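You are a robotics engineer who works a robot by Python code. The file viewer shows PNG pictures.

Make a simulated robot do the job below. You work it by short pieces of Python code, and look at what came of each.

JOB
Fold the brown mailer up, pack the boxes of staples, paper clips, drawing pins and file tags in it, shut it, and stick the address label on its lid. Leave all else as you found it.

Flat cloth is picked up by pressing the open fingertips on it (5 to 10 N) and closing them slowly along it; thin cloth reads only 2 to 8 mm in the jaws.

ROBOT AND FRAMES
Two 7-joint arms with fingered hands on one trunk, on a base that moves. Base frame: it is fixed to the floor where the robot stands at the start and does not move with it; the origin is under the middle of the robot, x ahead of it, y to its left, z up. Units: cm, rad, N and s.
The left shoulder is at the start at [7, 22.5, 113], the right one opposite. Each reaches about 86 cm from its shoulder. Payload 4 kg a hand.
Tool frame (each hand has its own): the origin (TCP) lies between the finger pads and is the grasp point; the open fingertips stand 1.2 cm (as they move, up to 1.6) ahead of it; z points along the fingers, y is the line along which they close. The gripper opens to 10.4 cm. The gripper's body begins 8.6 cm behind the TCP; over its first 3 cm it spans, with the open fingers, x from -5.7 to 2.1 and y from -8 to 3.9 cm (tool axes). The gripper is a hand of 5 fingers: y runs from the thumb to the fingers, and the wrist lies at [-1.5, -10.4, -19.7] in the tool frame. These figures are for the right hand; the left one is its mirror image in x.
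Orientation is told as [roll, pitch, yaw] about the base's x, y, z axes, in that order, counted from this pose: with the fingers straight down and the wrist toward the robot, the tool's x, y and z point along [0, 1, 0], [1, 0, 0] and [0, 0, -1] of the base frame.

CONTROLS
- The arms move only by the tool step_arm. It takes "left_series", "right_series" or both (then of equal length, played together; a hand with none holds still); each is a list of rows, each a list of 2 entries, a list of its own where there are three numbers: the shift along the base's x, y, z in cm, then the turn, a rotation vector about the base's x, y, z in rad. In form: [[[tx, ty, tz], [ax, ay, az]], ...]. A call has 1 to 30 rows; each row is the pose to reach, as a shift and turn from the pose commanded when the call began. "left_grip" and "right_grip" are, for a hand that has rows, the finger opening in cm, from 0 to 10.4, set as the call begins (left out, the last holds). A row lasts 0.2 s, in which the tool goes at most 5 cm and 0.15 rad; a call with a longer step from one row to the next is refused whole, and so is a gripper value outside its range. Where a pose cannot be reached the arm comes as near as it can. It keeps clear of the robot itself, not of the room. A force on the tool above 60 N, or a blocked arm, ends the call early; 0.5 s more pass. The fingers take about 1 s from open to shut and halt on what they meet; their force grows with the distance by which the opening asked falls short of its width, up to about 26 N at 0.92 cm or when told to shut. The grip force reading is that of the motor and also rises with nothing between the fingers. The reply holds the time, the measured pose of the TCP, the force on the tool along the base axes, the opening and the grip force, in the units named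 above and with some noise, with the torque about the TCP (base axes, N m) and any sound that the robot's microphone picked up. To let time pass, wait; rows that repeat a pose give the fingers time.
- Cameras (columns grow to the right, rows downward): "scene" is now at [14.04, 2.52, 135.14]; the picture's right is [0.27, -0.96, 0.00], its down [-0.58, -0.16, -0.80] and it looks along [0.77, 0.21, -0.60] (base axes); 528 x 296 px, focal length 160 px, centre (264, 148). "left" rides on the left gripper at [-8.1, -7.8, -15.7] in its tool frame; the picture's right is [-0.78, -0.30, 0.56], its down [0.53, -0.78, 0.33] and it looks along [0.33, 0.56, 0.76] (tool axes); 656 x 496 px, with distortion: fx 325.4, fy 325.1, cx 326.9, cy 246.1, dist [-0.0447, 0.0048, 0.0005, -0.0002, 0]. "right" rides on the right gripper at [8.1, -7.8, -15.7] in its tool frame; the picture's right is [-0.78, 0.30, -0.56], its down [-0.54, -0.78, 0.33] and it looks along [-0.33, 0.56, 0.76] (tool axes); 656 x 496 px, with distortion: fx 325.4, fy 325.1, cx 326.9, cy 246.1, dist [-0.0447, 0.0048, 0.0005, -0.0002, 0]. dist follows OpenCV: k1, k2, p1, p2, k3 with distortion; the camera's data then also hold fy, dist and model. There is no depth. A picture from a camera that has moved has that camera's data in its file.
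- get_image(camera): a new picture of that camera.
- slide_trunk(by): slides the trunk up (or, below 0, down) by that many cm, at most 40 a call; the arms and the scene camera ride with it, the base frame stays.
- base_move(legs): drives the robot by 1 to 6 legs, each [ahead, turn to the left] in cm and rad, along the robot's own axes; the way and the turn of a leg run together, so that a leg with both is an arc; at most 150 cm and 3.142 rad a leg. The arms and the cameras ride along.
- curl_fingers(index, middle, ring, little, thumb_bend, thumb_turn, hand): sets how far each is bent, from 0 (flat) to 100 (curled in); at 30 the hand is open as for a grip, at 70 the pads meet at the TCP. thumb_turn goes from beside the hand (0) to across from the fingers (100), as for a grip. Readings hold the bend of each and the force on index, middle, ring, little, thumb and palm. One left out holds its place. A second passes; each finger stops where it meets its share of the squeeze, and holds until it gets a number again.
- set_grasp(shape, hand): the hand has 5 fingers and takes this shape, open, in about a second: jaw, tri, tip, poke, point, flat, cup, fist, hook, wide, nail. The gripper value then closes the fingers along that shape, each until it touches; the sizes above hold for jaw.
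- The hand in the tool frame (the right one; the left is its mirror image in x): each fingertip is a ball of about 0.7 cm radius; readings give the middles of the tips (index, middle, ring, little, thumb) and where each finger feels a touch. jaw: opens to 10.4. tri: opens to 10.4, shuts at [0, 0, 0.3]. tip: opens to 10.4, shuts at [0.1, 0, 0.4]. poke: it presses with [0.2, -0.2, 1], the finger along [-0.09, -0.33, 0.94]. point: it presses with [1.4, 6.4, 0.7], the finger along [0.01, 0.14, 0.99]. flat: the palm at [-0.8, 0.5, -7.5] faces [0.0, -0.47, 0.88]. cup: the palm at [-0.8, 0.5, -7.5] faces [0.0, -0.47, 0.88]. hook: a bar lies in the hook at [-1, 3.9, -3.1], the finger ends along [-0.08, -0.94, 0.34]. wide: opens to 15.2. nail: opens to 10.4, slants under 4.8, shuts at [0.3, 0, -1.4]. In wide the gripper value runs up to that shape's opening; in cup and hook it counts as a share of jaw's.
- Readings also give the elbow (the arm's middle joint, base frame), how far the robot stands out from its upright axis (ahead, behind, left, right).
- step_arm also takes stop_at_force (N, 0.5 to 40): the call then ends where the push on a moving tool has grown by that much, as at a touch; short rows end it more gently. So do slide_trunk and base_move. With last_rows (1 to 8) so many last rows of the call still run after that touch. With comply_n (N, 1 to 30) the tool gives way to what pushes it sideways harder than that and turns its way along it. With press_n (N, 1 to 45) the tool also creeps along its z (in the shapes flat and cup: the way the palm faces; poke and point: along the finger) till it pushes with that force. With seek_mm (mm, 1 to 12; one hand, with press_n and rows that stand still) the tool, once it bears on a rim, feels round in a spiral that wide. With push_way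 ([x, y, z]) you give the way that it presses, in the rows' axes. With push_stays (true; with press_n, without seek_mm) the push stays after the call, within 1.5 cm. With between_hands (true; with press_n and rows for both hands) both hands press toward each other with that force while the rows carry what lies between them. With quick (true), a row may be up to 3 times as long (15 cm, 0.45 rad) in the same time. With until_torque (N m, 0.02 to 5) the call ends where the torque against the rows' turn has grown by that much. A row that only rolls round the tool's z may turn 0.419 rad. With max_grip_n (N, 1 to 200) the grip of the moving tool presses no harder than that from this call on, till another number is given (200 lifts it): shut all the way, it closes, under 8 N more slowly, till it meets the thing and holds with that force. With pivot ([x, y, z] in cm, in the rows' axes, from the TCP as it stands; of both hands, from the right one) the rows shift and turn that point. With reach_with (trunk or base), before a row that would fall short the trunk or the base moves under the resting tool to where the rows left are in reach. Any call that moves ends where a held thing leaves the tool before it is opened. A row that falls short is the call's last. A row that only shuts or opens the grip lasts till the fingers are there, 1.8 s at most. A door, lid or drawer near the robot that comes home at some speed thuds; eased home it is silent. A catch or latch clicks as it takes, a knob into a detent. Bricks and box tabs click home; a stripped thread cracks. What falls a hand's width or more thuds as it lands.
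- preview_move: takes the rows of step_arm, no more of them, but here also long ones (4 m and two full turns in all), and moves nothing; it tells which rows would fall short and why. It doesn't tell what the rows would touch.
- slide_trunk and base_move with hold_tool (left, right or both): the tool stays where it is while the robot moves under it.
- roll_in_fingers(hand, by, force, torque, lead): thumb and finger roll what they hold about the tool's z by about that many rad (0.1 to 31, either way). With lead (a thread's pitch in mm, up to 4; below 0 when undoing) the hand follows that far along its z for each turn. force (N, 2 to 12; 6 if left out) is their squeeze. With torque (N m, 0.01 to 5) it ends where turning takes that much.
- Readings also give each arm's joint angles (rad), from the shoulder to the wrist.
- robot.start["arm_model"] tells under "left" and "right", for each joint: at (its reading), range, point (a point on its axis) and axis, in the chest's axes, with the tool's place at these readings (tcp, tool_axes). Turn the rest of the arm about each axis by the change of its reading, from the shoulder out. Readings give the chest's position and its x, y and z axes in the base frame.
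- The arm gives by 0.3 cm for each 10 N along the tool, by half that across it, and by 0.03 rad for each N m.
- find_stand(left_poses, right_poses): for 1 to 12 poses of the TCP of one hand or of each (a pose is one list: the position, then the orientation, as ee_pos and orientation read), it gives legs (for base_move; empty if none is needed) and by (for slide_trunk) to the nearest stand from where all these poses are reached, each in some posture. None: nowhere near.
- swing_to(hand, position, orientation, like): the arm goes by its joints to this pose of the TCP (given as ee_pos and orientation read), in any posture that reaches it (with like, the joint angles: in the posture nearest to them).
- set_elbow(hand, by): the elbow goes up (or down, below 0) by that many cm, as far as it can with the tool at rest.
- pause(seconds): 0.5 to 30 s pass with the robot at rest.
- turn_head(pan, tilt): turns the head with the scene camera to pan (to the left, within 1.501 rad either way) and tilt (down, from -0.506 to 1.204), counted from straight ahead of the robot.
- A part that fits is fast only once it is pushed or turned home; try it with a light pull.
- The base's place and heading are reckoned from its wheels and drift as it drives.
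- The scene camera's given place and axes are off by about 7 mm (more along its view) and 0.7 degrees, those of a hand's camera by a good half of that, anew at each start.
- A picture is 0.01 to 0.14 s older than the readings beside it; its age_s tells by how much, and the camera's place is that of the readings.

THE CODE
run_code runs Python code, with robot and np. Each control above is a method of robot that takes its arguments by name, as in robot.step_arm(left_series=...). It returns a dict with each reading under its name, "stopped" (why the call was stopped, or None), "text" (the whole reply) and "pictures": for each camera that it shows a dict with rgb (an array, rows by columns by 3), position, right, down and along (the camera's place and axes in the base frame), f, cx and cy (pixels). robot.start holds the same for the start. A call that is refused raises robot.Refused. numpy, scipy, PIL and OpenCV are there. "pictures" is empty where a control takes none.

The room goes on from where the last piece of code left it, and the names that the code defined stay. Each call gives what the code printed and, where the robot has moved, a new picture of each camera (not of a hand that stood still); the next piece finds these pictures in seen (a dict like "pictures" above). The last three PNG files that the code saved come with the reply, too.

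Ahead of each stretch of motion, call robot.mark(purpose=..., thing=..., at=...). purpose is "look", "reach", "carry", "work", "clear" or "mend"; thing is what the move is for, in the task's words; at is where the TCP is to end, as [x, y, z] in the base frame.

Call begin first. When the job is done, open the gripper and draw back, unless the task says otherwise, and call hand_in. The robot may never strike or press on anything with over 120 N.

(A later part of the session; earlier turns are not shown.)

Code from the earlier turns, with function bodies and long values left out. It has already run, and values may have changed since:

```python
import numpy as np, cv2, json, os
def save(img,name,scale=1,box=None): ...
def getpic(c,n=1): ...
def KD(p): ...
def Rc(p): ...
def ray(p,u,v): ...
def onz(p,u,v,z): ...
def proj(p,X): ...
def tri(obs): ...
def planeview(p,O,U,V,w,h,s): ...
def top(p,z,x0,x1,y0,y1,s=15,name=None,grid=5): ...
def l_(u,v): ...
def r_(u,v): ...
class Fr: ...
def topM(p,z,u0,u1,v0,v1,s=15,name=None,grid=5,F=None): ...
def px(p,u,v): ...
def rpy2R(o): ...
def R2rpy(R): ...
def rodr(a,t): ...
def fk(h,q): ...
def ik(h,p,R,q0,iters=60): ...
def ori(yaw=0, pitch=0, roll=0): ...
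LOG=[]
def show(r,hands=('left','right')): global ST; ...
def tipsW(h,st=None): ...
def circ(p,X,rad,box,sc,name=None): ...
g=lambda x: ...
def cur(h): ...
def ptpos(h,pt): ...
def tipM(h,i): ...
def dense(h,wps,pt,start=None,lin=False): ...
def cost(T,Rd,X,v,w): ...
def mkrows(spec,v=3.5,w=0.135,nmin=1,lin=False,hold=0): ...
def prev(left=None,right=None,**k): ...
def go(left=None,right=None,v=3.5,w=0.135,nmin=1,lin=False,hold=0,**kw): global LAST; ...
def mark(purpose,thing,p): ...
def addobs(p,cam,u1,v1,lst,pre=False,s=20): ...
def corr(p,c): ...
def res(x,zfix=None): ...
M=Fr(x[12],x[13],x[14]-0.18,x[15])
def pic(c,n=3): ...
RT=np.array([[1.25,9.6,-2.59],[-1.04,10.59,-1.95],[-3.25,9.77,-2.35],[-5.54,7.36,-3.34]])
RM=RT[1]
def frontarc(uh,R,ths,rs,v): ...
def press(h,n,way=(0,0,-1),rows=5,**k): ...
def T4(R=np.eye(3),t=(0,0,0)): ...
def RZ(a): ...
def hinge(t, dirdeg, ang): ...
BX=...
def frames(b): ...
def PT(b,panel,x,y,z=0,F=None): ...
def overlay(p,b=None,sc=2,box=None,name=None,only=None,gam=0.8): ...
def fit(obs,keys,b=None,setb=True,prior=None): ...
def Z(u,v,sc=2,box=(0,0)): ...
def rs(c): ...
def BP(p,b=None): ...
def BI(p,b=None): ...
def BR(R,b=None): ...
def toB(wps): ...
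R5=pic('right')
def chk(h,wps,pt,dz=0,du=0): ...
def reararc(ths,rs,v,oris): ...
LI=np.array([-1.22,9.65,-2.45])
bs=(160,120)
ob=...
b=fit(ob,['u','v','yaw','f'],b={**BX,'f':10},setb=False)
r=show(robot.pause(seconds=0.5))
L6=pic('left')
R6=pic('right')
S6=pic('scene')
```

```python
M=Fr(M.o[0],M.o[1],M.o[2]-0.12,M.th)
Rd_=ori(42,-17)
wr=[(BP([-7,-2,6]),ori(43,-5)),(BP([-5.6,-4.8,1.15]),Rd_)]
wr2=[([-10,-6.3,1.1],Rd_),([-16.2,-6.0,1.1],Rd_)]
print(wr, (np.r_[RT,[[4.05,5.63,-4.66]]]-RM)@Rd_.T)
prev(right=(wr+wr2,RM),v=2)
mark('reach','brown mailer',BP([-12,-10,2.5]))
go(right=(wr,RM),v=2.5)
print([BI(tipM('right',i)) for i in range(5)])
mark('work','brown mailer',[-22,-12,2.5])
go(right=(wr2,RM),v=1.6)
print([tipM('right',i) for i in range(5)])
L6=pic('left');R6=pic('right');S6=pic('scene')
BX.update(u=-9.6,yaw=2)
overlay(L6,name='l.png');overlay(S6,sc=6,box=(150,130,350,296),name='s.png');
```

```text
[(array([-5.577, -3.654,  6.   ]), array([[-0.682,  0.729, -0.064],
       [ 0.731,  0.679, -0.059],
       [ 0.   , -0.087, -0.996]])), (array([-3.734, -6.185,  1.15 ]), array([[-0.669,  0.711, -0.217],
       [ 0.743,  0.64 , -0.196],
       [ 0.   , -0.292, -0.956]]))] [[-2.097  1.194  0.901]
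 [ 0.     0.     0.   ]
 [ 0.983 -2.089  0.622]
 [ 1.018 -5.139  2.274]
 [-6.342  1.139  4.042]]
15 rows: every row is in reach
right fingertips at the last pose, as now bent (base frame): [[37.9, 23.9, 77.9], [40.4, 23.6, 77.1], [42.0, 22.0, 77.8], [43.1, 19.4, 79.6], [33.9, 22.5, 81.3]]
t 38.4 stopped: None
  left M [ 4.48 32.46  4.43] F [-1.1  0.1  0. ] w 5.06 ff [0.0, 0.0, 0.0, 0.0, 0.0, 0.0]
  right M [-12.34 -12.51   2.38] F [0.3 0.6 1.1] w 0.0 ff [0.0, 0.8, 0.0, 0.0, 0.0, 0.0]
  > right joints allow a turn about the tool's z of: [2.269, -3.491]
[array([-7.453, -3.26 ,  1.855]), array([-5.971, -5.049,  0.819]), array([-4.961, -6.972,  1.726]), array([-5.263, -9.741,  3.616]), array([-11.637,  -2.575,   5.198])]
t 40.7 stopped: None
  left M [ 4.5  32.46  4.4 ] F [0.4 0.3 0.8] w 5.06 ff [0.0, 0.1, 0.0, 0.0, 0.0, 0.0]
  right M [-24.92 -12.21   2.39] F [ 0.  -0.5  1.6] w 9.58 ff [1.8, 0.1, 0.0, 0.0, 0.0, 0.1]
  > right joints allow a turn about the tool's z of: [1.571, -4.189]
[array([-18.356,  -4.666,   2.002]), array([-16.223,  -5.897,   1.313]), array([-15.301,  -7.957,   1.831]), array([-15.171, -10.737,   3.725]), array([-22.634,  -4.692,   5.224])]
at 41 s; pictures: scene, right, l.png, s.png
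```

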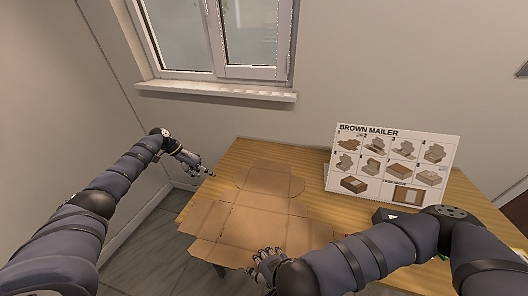

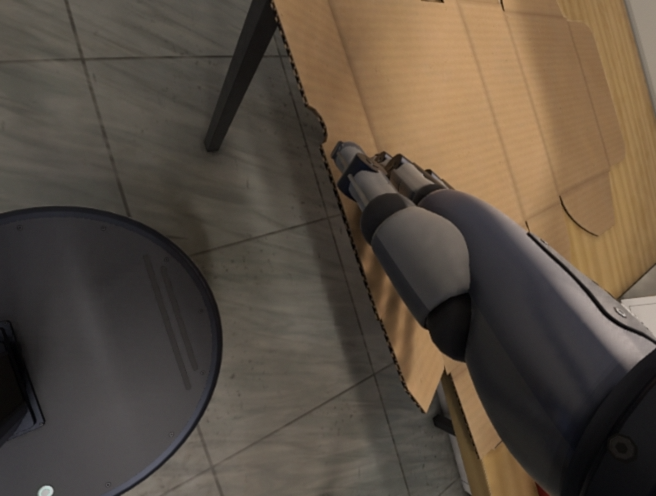

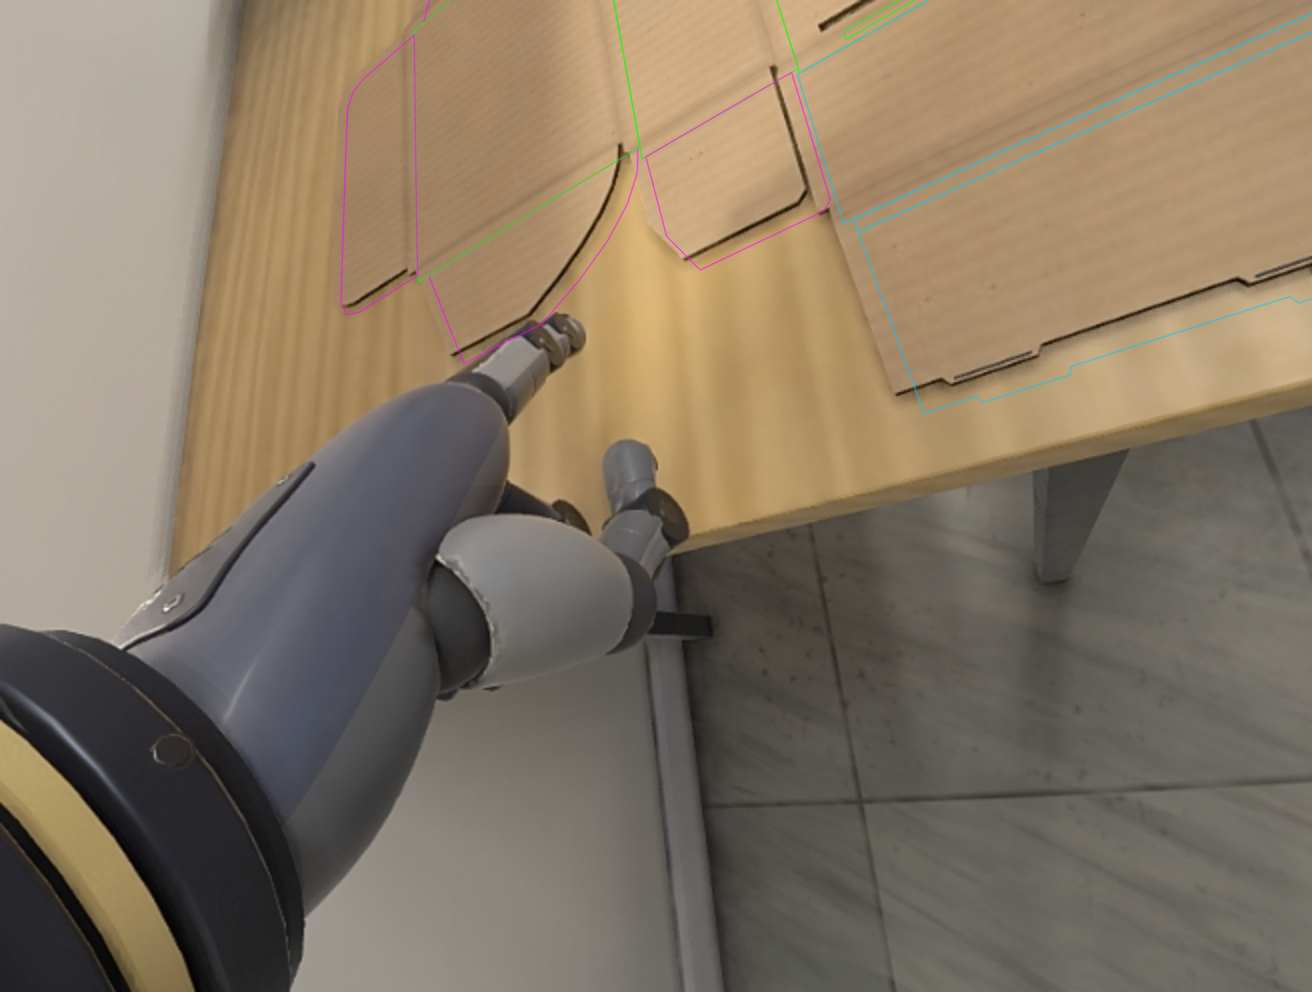

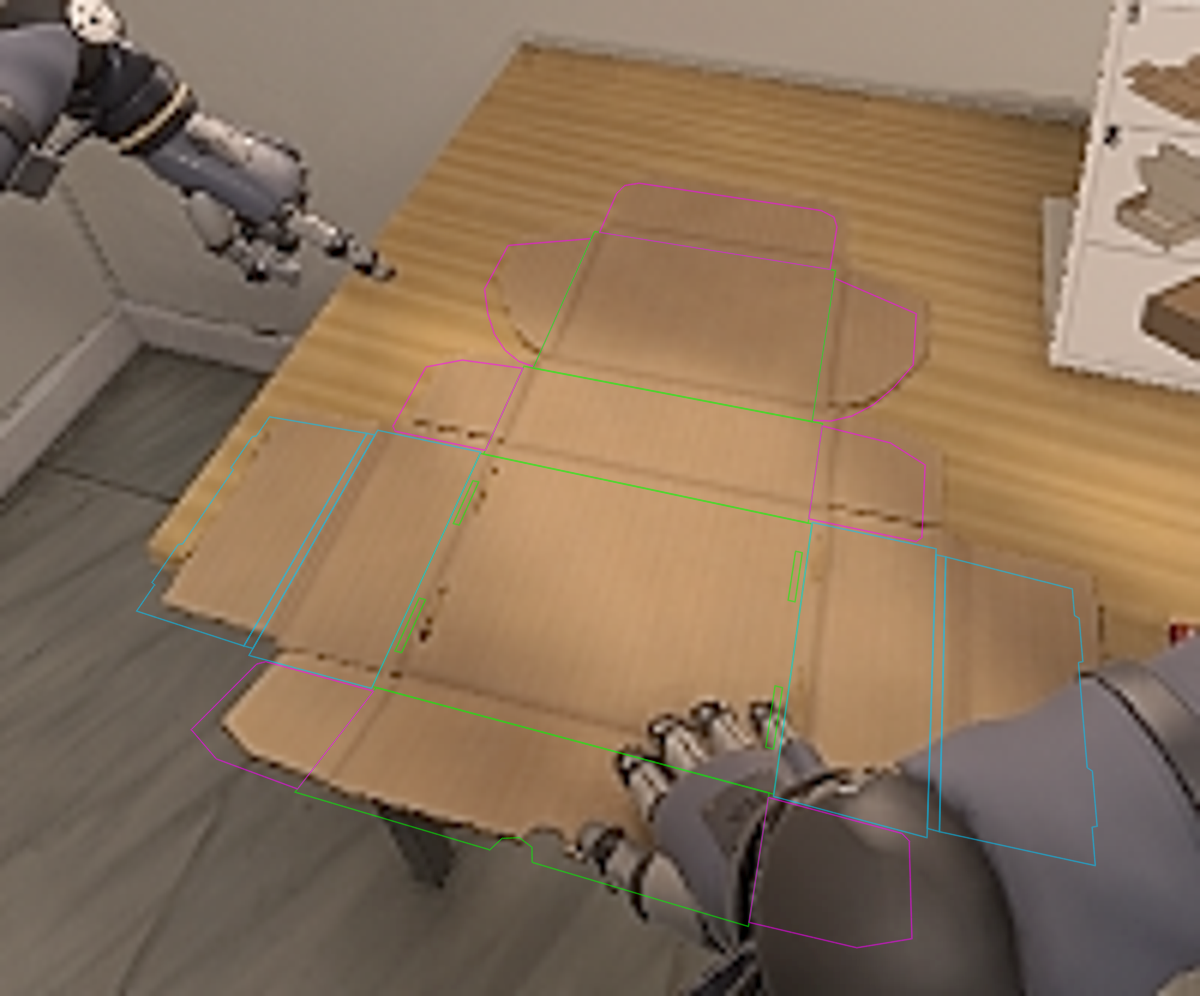

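```python
bs=(150,130)
ob=[(L6,'base',(5.6,10.89),Z(820,27)),(L6,'base',(7.8,11.3),Z(773,67)),(L6,'il',(7.5,-7.03),Z(896,393)),(L6,'dl',(0,-0.12),Z(620,145)),(L6,'t',(0,10),Z(407,269)),(L6,'dl',(6.7,-11.73),Z(452,354)),(L6,'erl',(7.15,-5.95),Z(685,258)),
(R6,'efr',(7.15,-5.95),(426,412)),(R6,'dr',(0,0.12),(561,197)),(R6,'dr',(6.7,6.6),(598,236)),(R6,'f',(6.6,0),(326,125)),(S6,'il',(7.5,7.03),Z(163,600,6,bs)),(S6,'efl',(7.15,5.95),Z(222,720,6,bs))]
b=fit(ob,['u','v','yaw','z','tp','f','r','lid'],setb=False)
b=fit(ob,['u','v','yaw','f'])
overlay(R6,name='r.png');
```

```text
{'u': -8.63, 'v': -1.68, 'yaw': 2.6, 'z': 0.05, 'tp': 0.96, 'f': 28.93, 'r': 2.12, 'lid': -1.05} res [1.6 0.3 1.1 2.3 0.2 0.5 2.1 0.4 3.7 1.4 0.3 0.8 0.4]
{'u': -8.64, 'v': -1.65, 'yaw': 2.62, 'f': 30.55} res [0.8 1.6 1.6 2.1 0.2 0.4 2.2 0.7 3.9 1.6 0.4 0.9 0.4]
at 41 s; pictures: r.png
```

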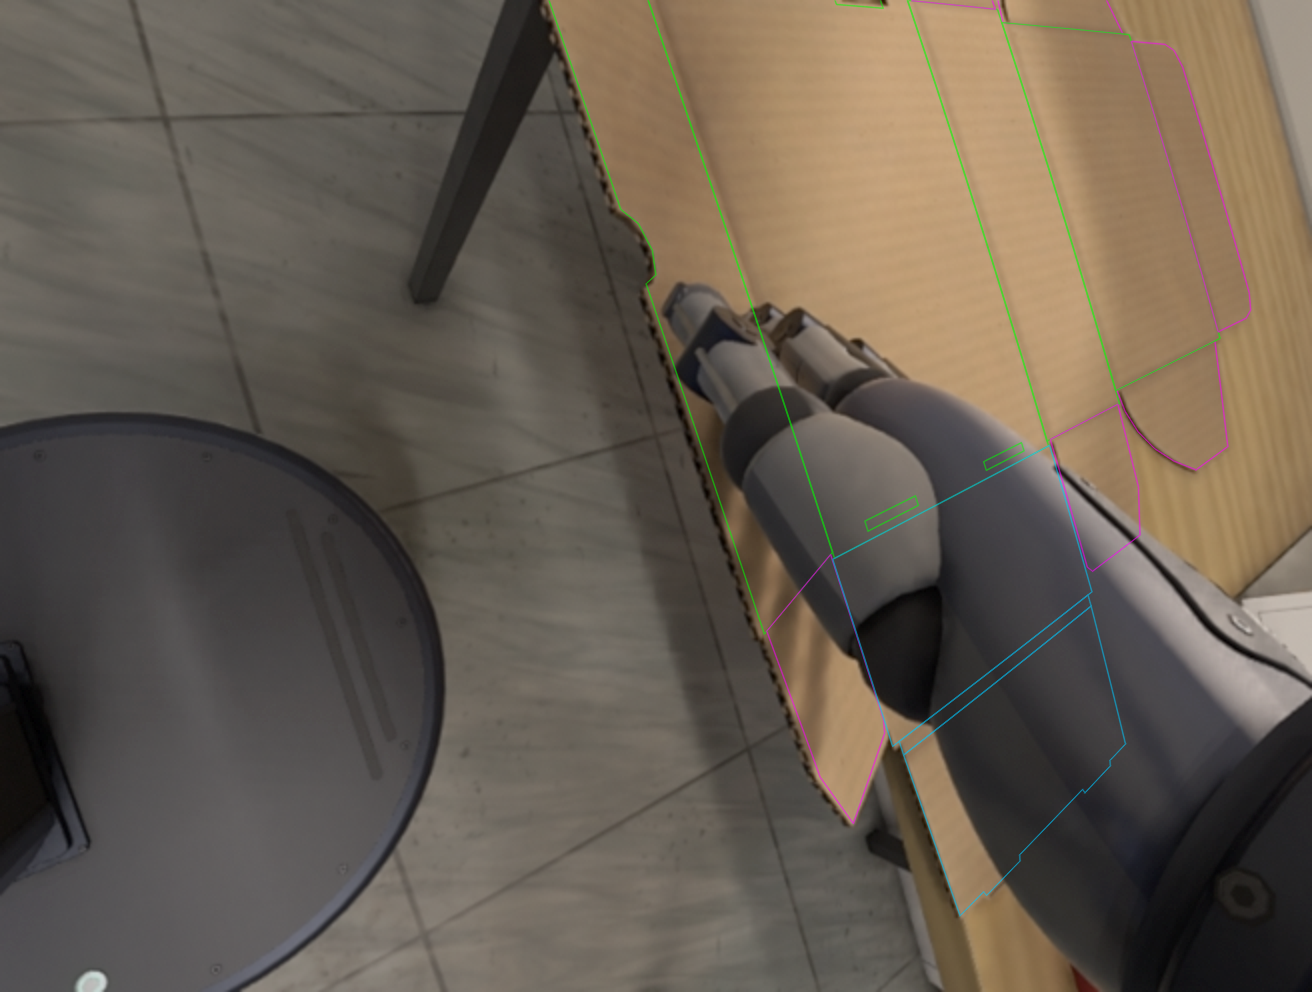

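```python
print('table edge',M.m(onz(R6,*Z(900,800),M.o[2])),M.m(onz(L6,*Z(1000,466),M.o[2])),M.m(onz(R5,*Z(700,700),M.o[2])))
bn={**BX,'u':BX['u']-1.25,'yaw':2.0}
wr=[([-17.5,-5.9,1.15],),([-17.1,-5.9,0.6],),([-16.9,-5.9,-0.15],)]
wl=[(BP([13,23,4],bn),BR(ori(-85,-7),bn)),(BP([11.3,21.5,1.3],bn),BR(ori(-88,-9),bn))]
prev(right=(wr,RM),left=(wl,LI),v=1.5)
mark('work','brown mailer',[-25.5,-12,1])
go(right=(wr,RM),left=(wl,LI),v=1.5)
print([tipM('right',i) for i in range(5)],tipM('left',0))
BX.update(bn);BX.update(tp=-14,z=1.0,r=-20)
L6=pic('left');R6=pic('right');S6=pic('scene')
overlay(L6,name='l.png');overlay(R6,name='r.png');overlay(S6,sc=6,box=(150,130,350,296),name='s.png');
```

```text
table edge [-15.771 -23.424   0.   ] [-5.26  29.354  0.   ] [-17.007 -10.358   0.   ]
7 rows: every row is in reach
left fingertips at the last pose, as now bent (base frame): [[47.0, 54.0, 77.6], [44.9, 63.7, 82.4], [46.2, 64.5, 82.9], [47.2, 64.9, 83.4], [43.7, 59.5, 78.9]]
right fingertips at the last pose, as now bent (base frame): [[37.4, 23.6, 76.6], [39.8, 23.2, 75.8], [41.4, 21.6, 76.5], [42.6, 19.0, 78.3], [33.4, 22.1, 79.9]]
t 42.6 stopped: None
  left M [ 1.05 29.99  0.46] F [ 0.2 -0.7  0.5] w 5.06 ff [0.0, 0.0, 0.0, 0.0, 0.0, 0.0]
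  right M [-25.59 -12.36   1.05] F [-1.3 -2.2  4.3] w 9.58 ff [0.0, 4.5, 0.0, 0.0, 0.0, 0.0]
  > left joints allow a turn about the tool's z of: [1.571, -3.142]
  > right joints allow a turn about the tool's z of: [1.571, -4.189]
[array([-19.227,  -4.907,   0.688]), array([-16.973,  -5.931,   0.025]), array([-15.988,  -8.059,   0.561]), array([-15.857, -10.847,   2.442]), array([-23.352,  -4.839,   3.931])] [ 0.543 20.067  1.361]
at 43 s; pictures: scene, right, left, l.png, r.png, s.png
```

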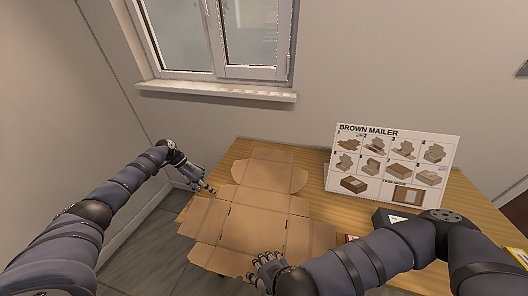

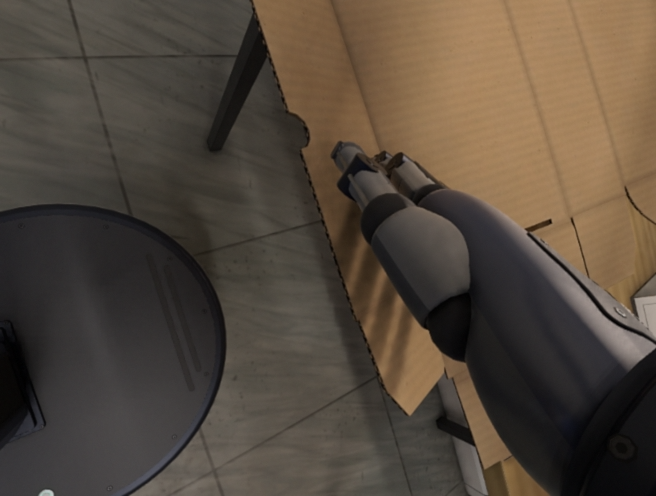

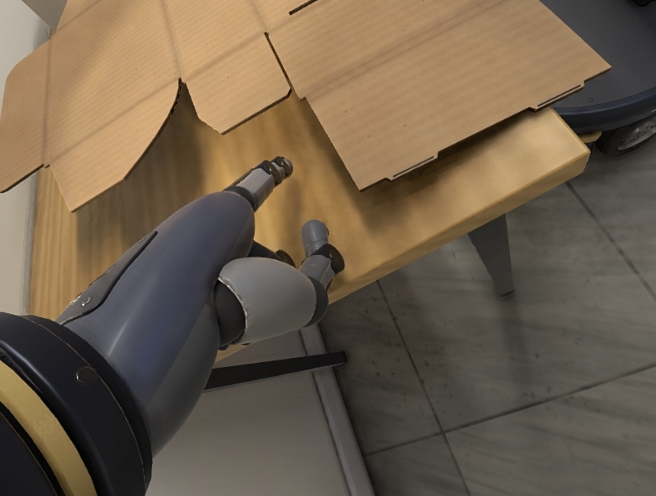

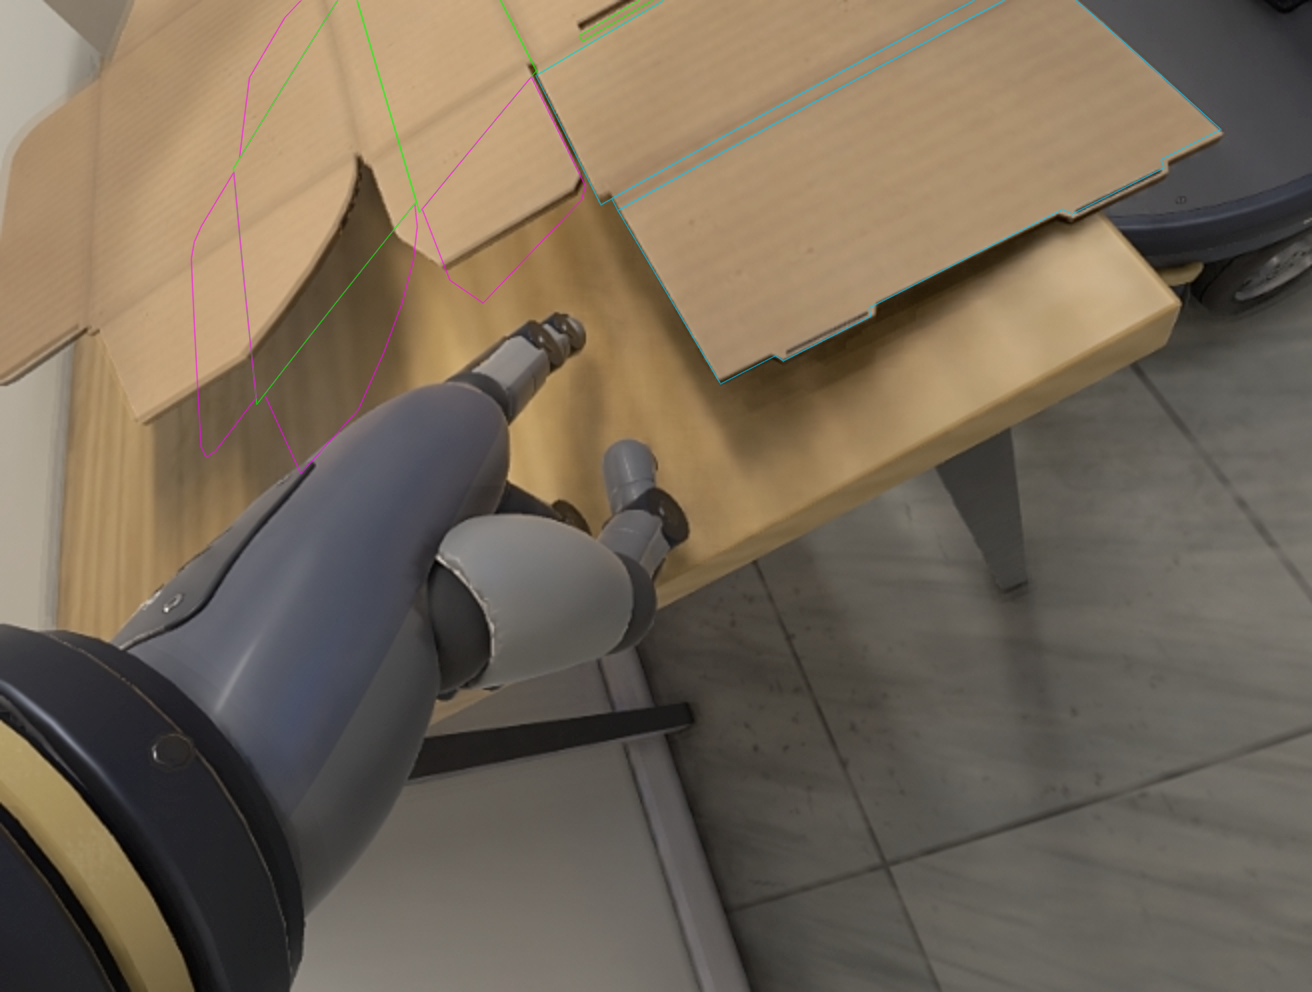

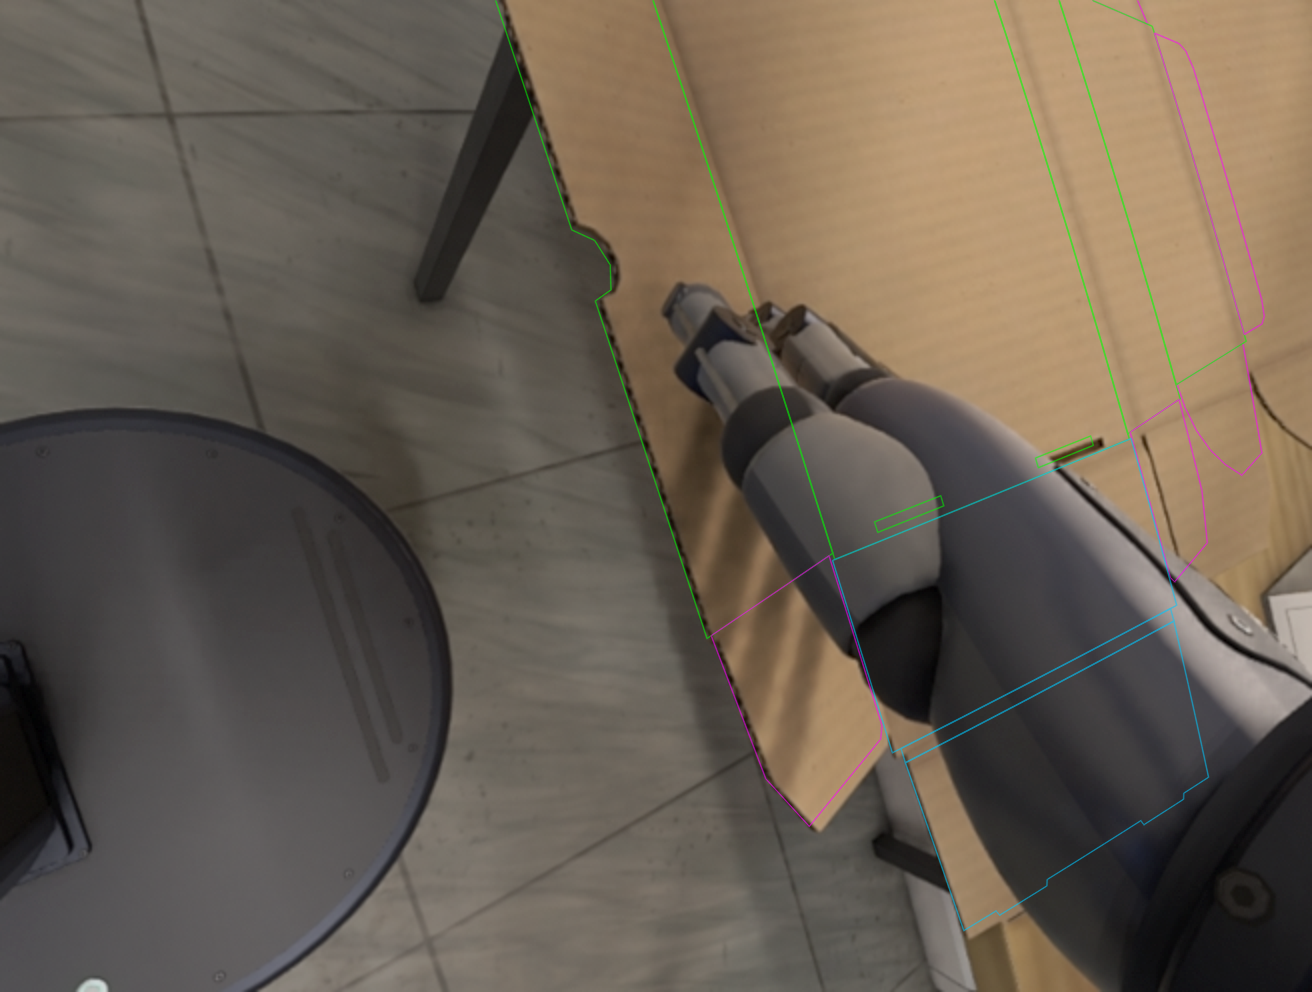

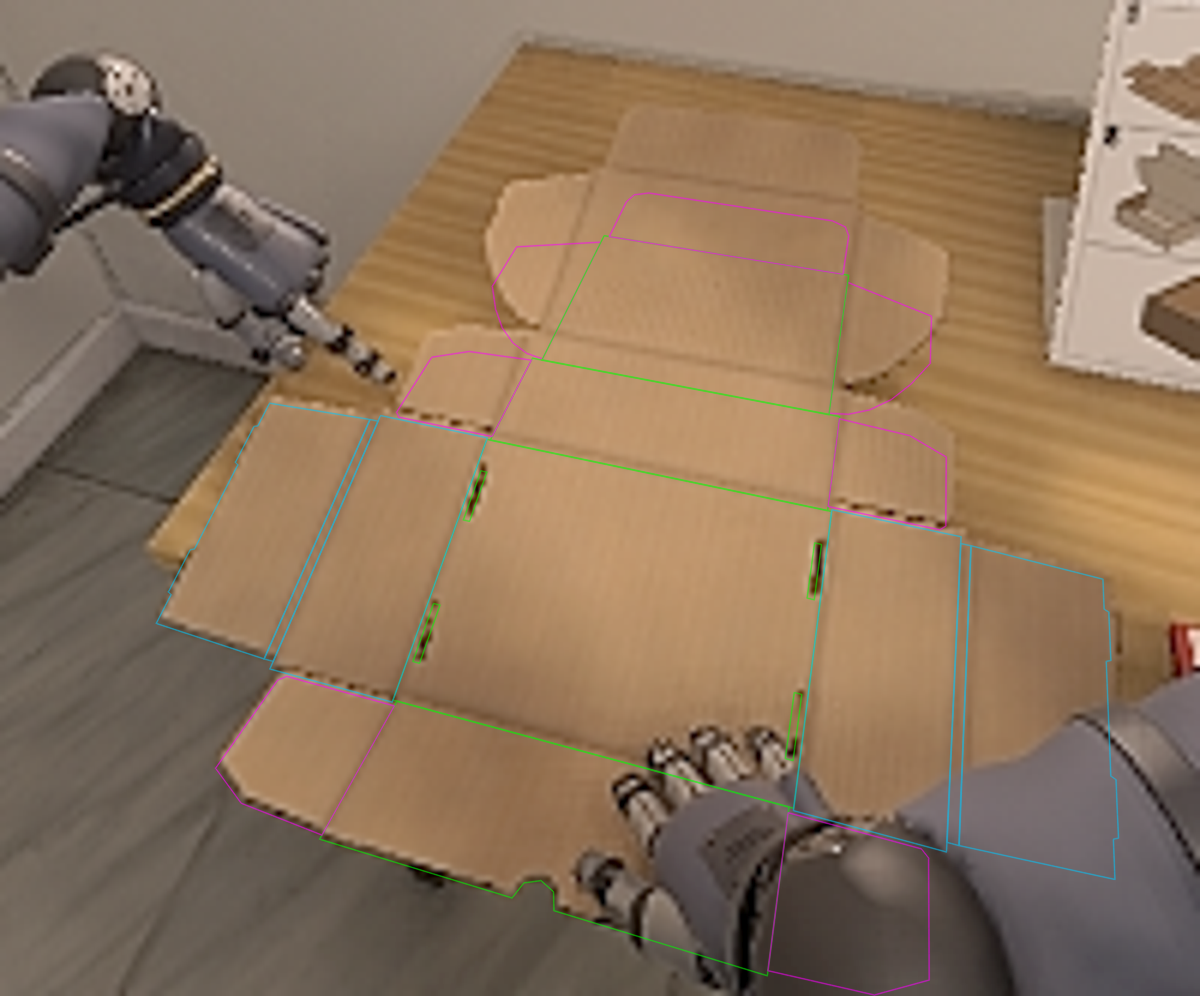

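```python
ob=[(L6,'base',(5.6,10.89),Z(580,25)),(L6,'base',(7.8,11.3),Z(531,65)),(L6,'il',(7.5,-7.03),Z(719,379)),(L6,'il',(7.5,7.03),Z(1222,132)),(L6,'dl',(0,-0.12),Z(358,156)),(L6,'dl',(6.7,-11.73),Z(143,421)),(L6,'erl',(7.15,-5.95),Z(444,266)),
(R6,'efr',(7.15,-5.95),Z(818,830)),(R6,'dr',(0,0.12),Z(1252,375)),(R6,'base',(7.8,-11.3),Z(1144,436)),(R6,'f',(6.6,0),Z(616,272)),(S6,'il',(7.5,7.03),Z(161,618,6,bs)),(S6,'dr',(6.7,11.73),Z(948,255,6,bs))]
b=fit(ob,['u','v','yaw','z','tp','f','r','lid'])
print('table corner',M.m(onz(L6,*Z(1180,303),M.o[2])),M.m(onz(L6,*Z(1102,215),M.o[2])))
print([PT(BX,'r',x_,11.2) for x_ in(0,4,7.65)],PT(BX,'erl',7.15,-3))
wl=toB([([11.5,16,1.5],ori(-88,-4)),([12.0,8.5,2.4],ori(-88,3))])
mark('reach','brown mailer rear wall',BP([12,18,0]))
go(left=(wl,LI),v=2)
print(BI(tipM('left',0)))
```

```text
{'u': -9.91, 'v': -1.77, 'yaw': 2.26, 'z': 1.06, 'tp': -16.09, 'f': 35.12, 'r': -2.2, 'lid': -0.78} res [2.4 1.  3.4 2.6 1.1 1.2 2.9 1.6 3.6 2.7 1.7 1.5 0.7]
table corner [-14.163  29.178   0.   ] [-14.17  26.15   0.  ]
[array([-3.006,  9.714,  3.18 ]), array([0.874, 9.867, 4.14 ]), array([ 4.414, 10.007,  5.015])] [-0.378 16.973  3.9  ]
t 44.8 stopped: None
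  left M [ 2.41 16.81 -0.48] F [ 0.7  0.7 -0.6] w 5.05 ff [0.0, 0.0, 0.0, 0.0, 0.1, 0.5]
  right M [-25.48 -12.44   0.96] F [-1.2 -0.3  0.4] w 9.58 ff [0.0, 1.0, 0.0, 0.1, 0.1, 0.0]
  > left joints allow a turn about the tool's z of: [1.745, -4.014]
[12.187  8.549  2.345]
at 45 s; pictures: scene, left
```

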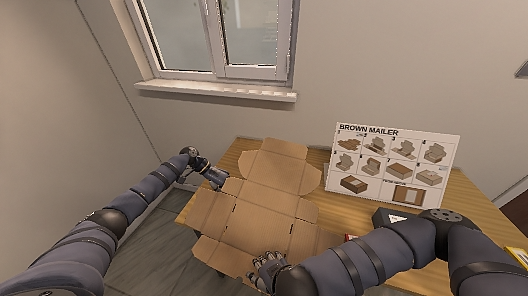

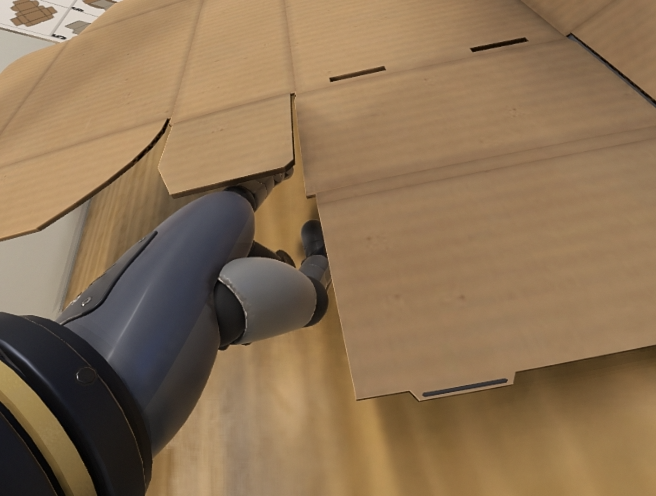

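```python
BX.update(u=-9.75,z=0.09,tp=0,r=40,lid=0,f=33)
wl=toB(reararc([42],[5.3],9.7,[(-101,8)]))
Rh=ori(28,0)
wr=toB([([-6,-2,1.9],ori(36,-12)),([-0.6,3.5,3.0],Rh)])
prev(right=(wr,RM),left=(wl,LI),v=2)
mark('work','brown mailer rear wall',BP([-10,-2,-1]))
go(right=(wr,RM),left=(wl,LI),v=2.5)
go(right=(toB([([-0.5,3.8,0.6],)]),RM),v=0.7)
press('right',22,rows=4)
print(BI(tipM('right',1)),BI(tipM('left',0)))
L6=pic('left');R6=pic('right');S6=pic('scene')
overlay(L6,name='l.png');overlay(R6,name='r.png');overlay(S6,sc=6,box=(150,110,350,286),name='s.png');
```

```text
7 rows: every row is in reach
left fingertips at the last pose, as now bent (base frame): [[52.3, 43.5, 79.1], [52.2, 54.4, 81.0], [53.6, 55.0, 81.4], [54.7, 55.3, 81.9], [50.3, 49.7, 78.5]]
right fingertips at the last pose, as now bent (base frame): [[40.6, 33.4, 79.6], [42.8, 32.5, 78.6], [44.2, 30.6, 79.5], [44.5, 27.5, 80.7], [35.8, 32.1, 81.8]]
t 46.5 stopped: None
  left M [ 4.53 17.45 -0.76] F [ 0.8  0.5 -0.6] w 4.93 ff [0.6, 0.1, 0.0, 0.1, 0.0, 0.0]
  right M [-20.22  -2.6    0.95] F [-0.5  0.1  0.6] w 9.58 ff [0.0, 0.6, 0.0, 0.1, 0.0, 0.1]
  > left joints allow a turn about the tool's z of: [1.222, -4.538]
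  > right joints allow a turn about the tool's z of: [1.047, -1.222]
t 48.0 stopped: None
  left M [ 4.55 17.46 -0.78] F [ 1.5  0.7 -2.3] w 5.2 ff [2.4, 0.0, 0.0, 0.0, 0.0, 0.0]
  right M [-19.98  -2.47  -1.18] F [-1.5 -1.8  5.1] w 9.58 ff [0.0, 2.8, 2.6, 0.1, 0.1, 0.0]
  > right joints allow a turn about the tool's z of: [1.047, -1.396]
t 49.3 stopped: None
  left M [ 4.56 17.64 -0.64] F [ 0.1  1.6 -0.7] w 5.78 ff [1.2, 0.1, 0.0, 0.1, 0.1, 0.0]
  right M [-19.9   -2.44  -2.24] F [-0.9 -2.7 11.8] w 0.03 ff [2.1, 7.5, 2.3, 0.0, 0.0, 0.0]
  > right joints allow a turn about the tool's z of: [1.047, -1.396]
[-0.138  3.722  0.551] [11.134  9.66   4.25 ]
at 49 s; pictures: scene, right, left, l.png, r.png, s.png
```

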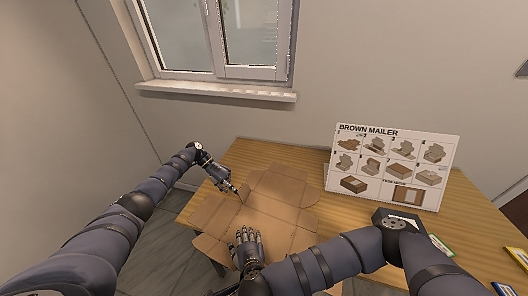

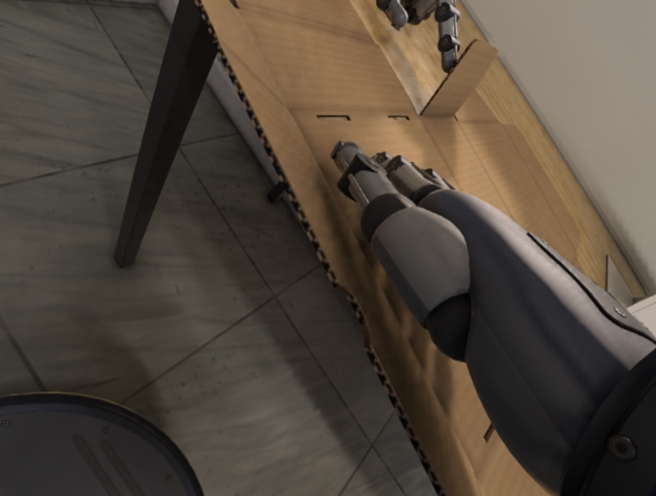

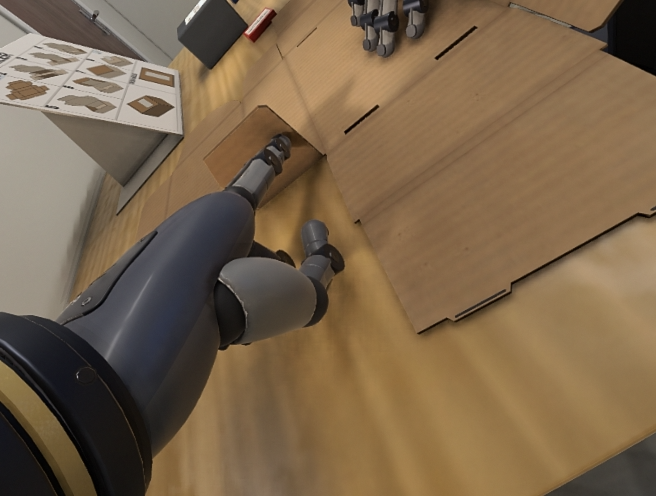

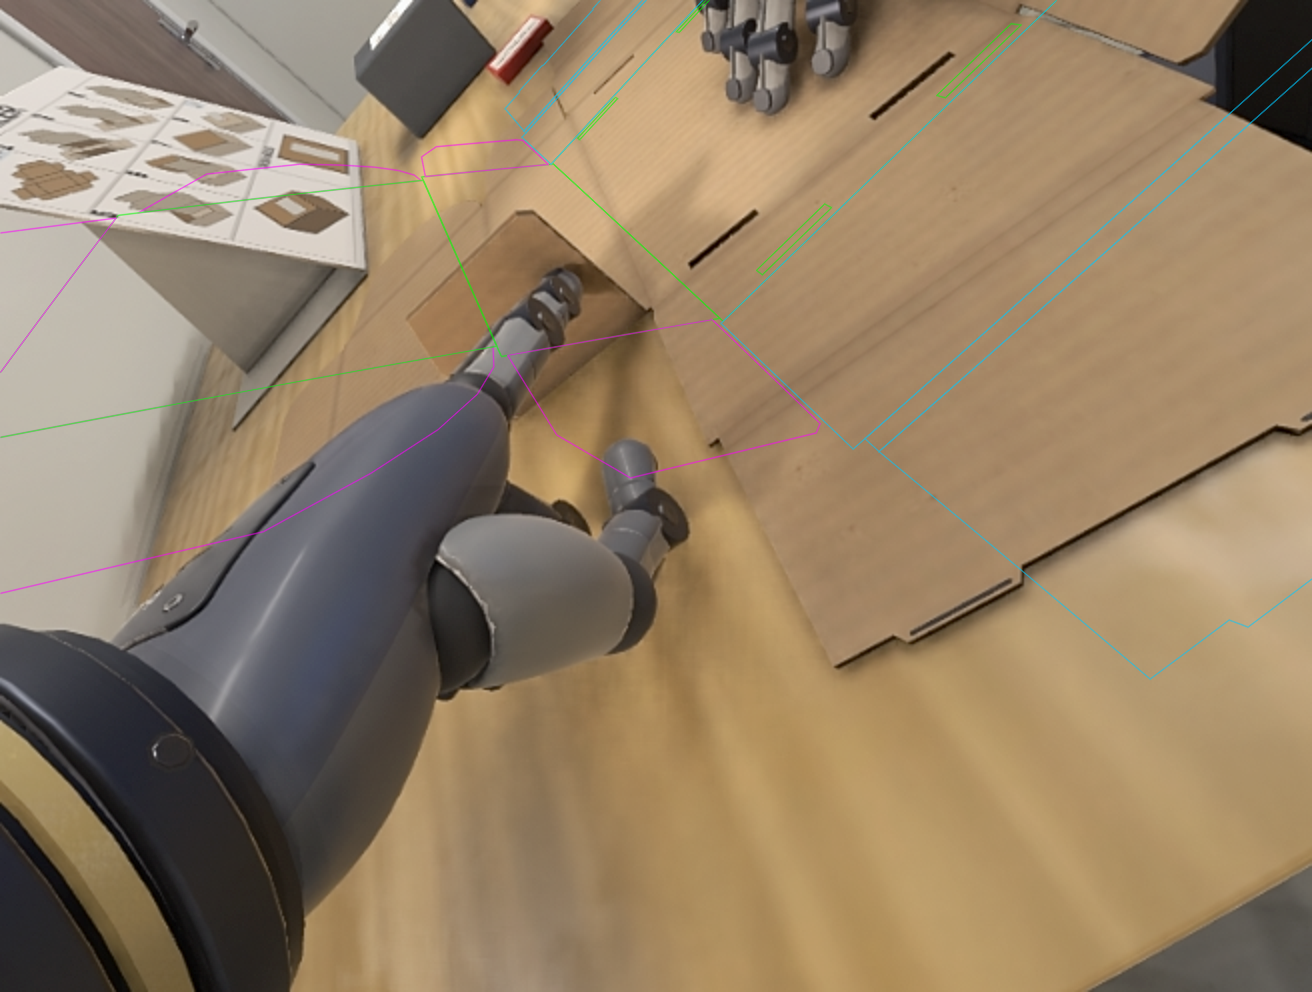

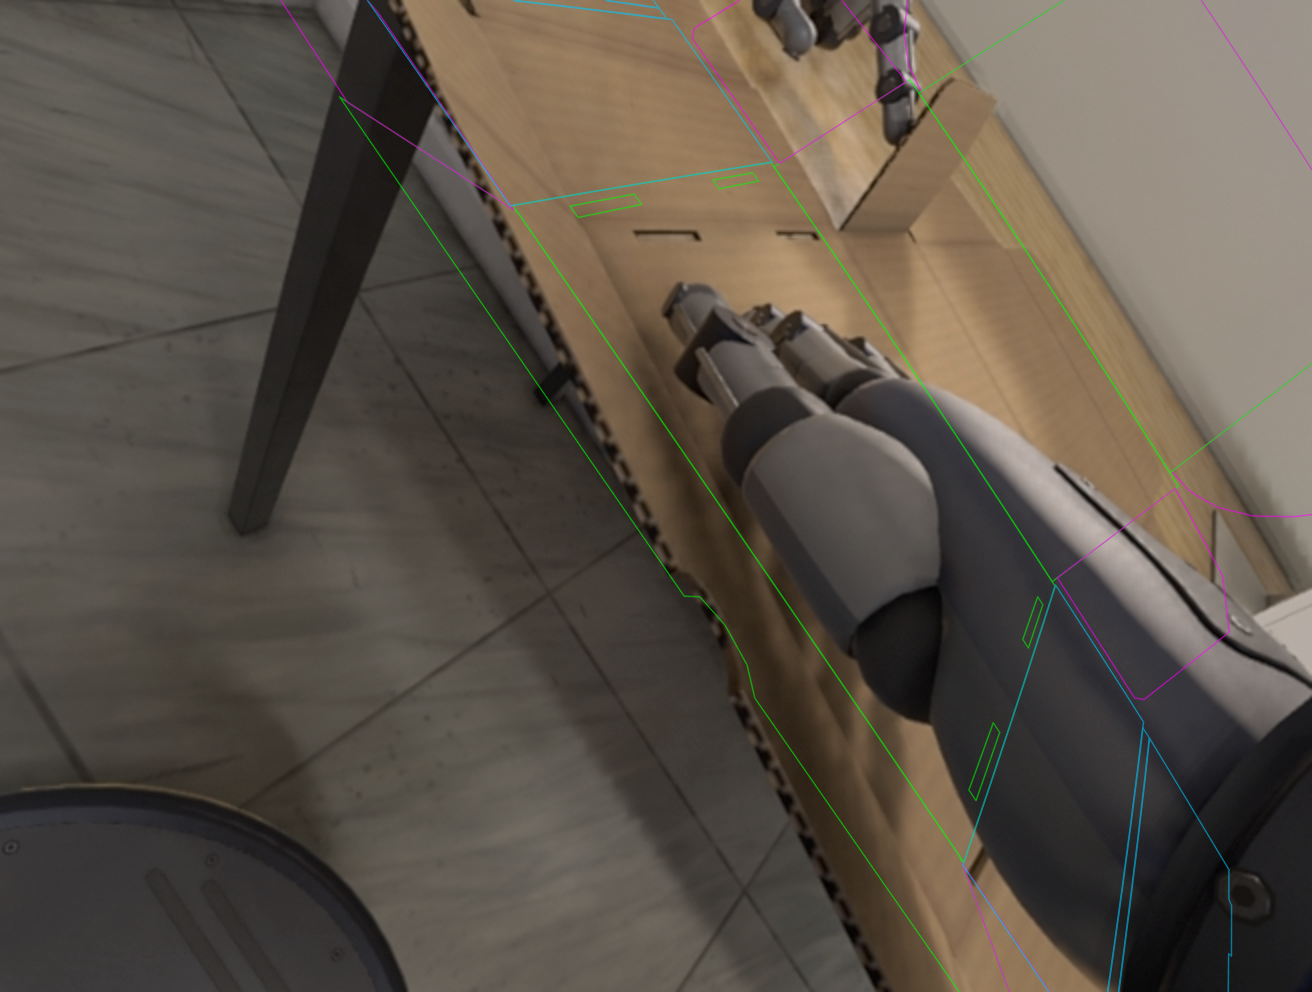

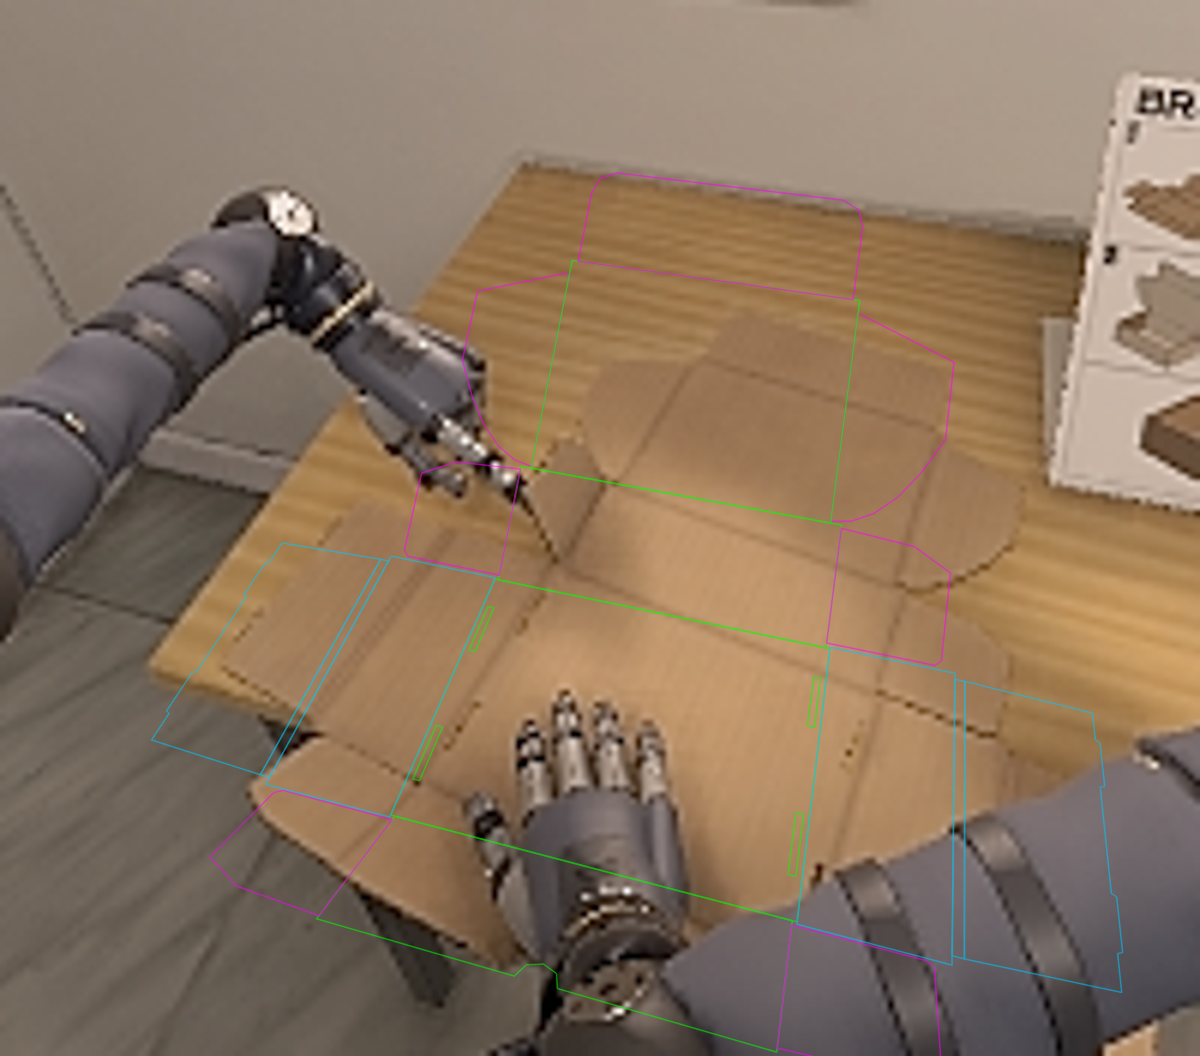

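```python
bs=(150,110)
BX.update(r=0,erl=70,yaw=-8)
ob=[(L6,'base',(5.6,10.89),Z(691,266)),(L6,'base',(2.46,10.89),Z(756,212)),(L6,'base',(-2.46,10.89),Z(873,118)),(L6,'base',(-5.6,10.89),Z(952,54)),(L6,'il',(7.5,-7.03),Z(835,665)),(L6,'erl',(7.15,-5.95),Z(408,318)),(L6,'erl',(7.15,-0.65),Z(516,213)),(L6,'ol',(7.8,7.75),Z(1216,93)),
(R6,'base',(-4,10.89),Z(667,235)),(R6,'erl',(7.15,-5.95),Z(997,100)),(R6,'f',(7.65,-1.05),Z(669,567)),(S6,'dr',(6.7,11.73),Z(1023,483,6,bs)),(S6,'err',(7.0,0.3),Z(1000,736,6,bs))]
b=fit(ob,['u','v','yaw','f','r','erl'])
overlay(L6,name='l.png');overlay(S6,sc=6,box=(150,110,380,296),name='s.png');
print(BI(tipM('right',1)),BI(tipM('left',0)))
```

```text
{'u': -10.24, 'v': -3.82, 'yaw': -8.56, 'f': 34.29, 'r': -0.03, 'erl': 74.83} res [0.5 0.9 0.9 0.9 0.2 2.1 1.3 3.2 2.1 1.2 0.4 2.  1.9]
[-0.66   5.737  0.551] [ 9.296 13.686  4.25 ]
at 49 s; pictures: l.png, s.png
```

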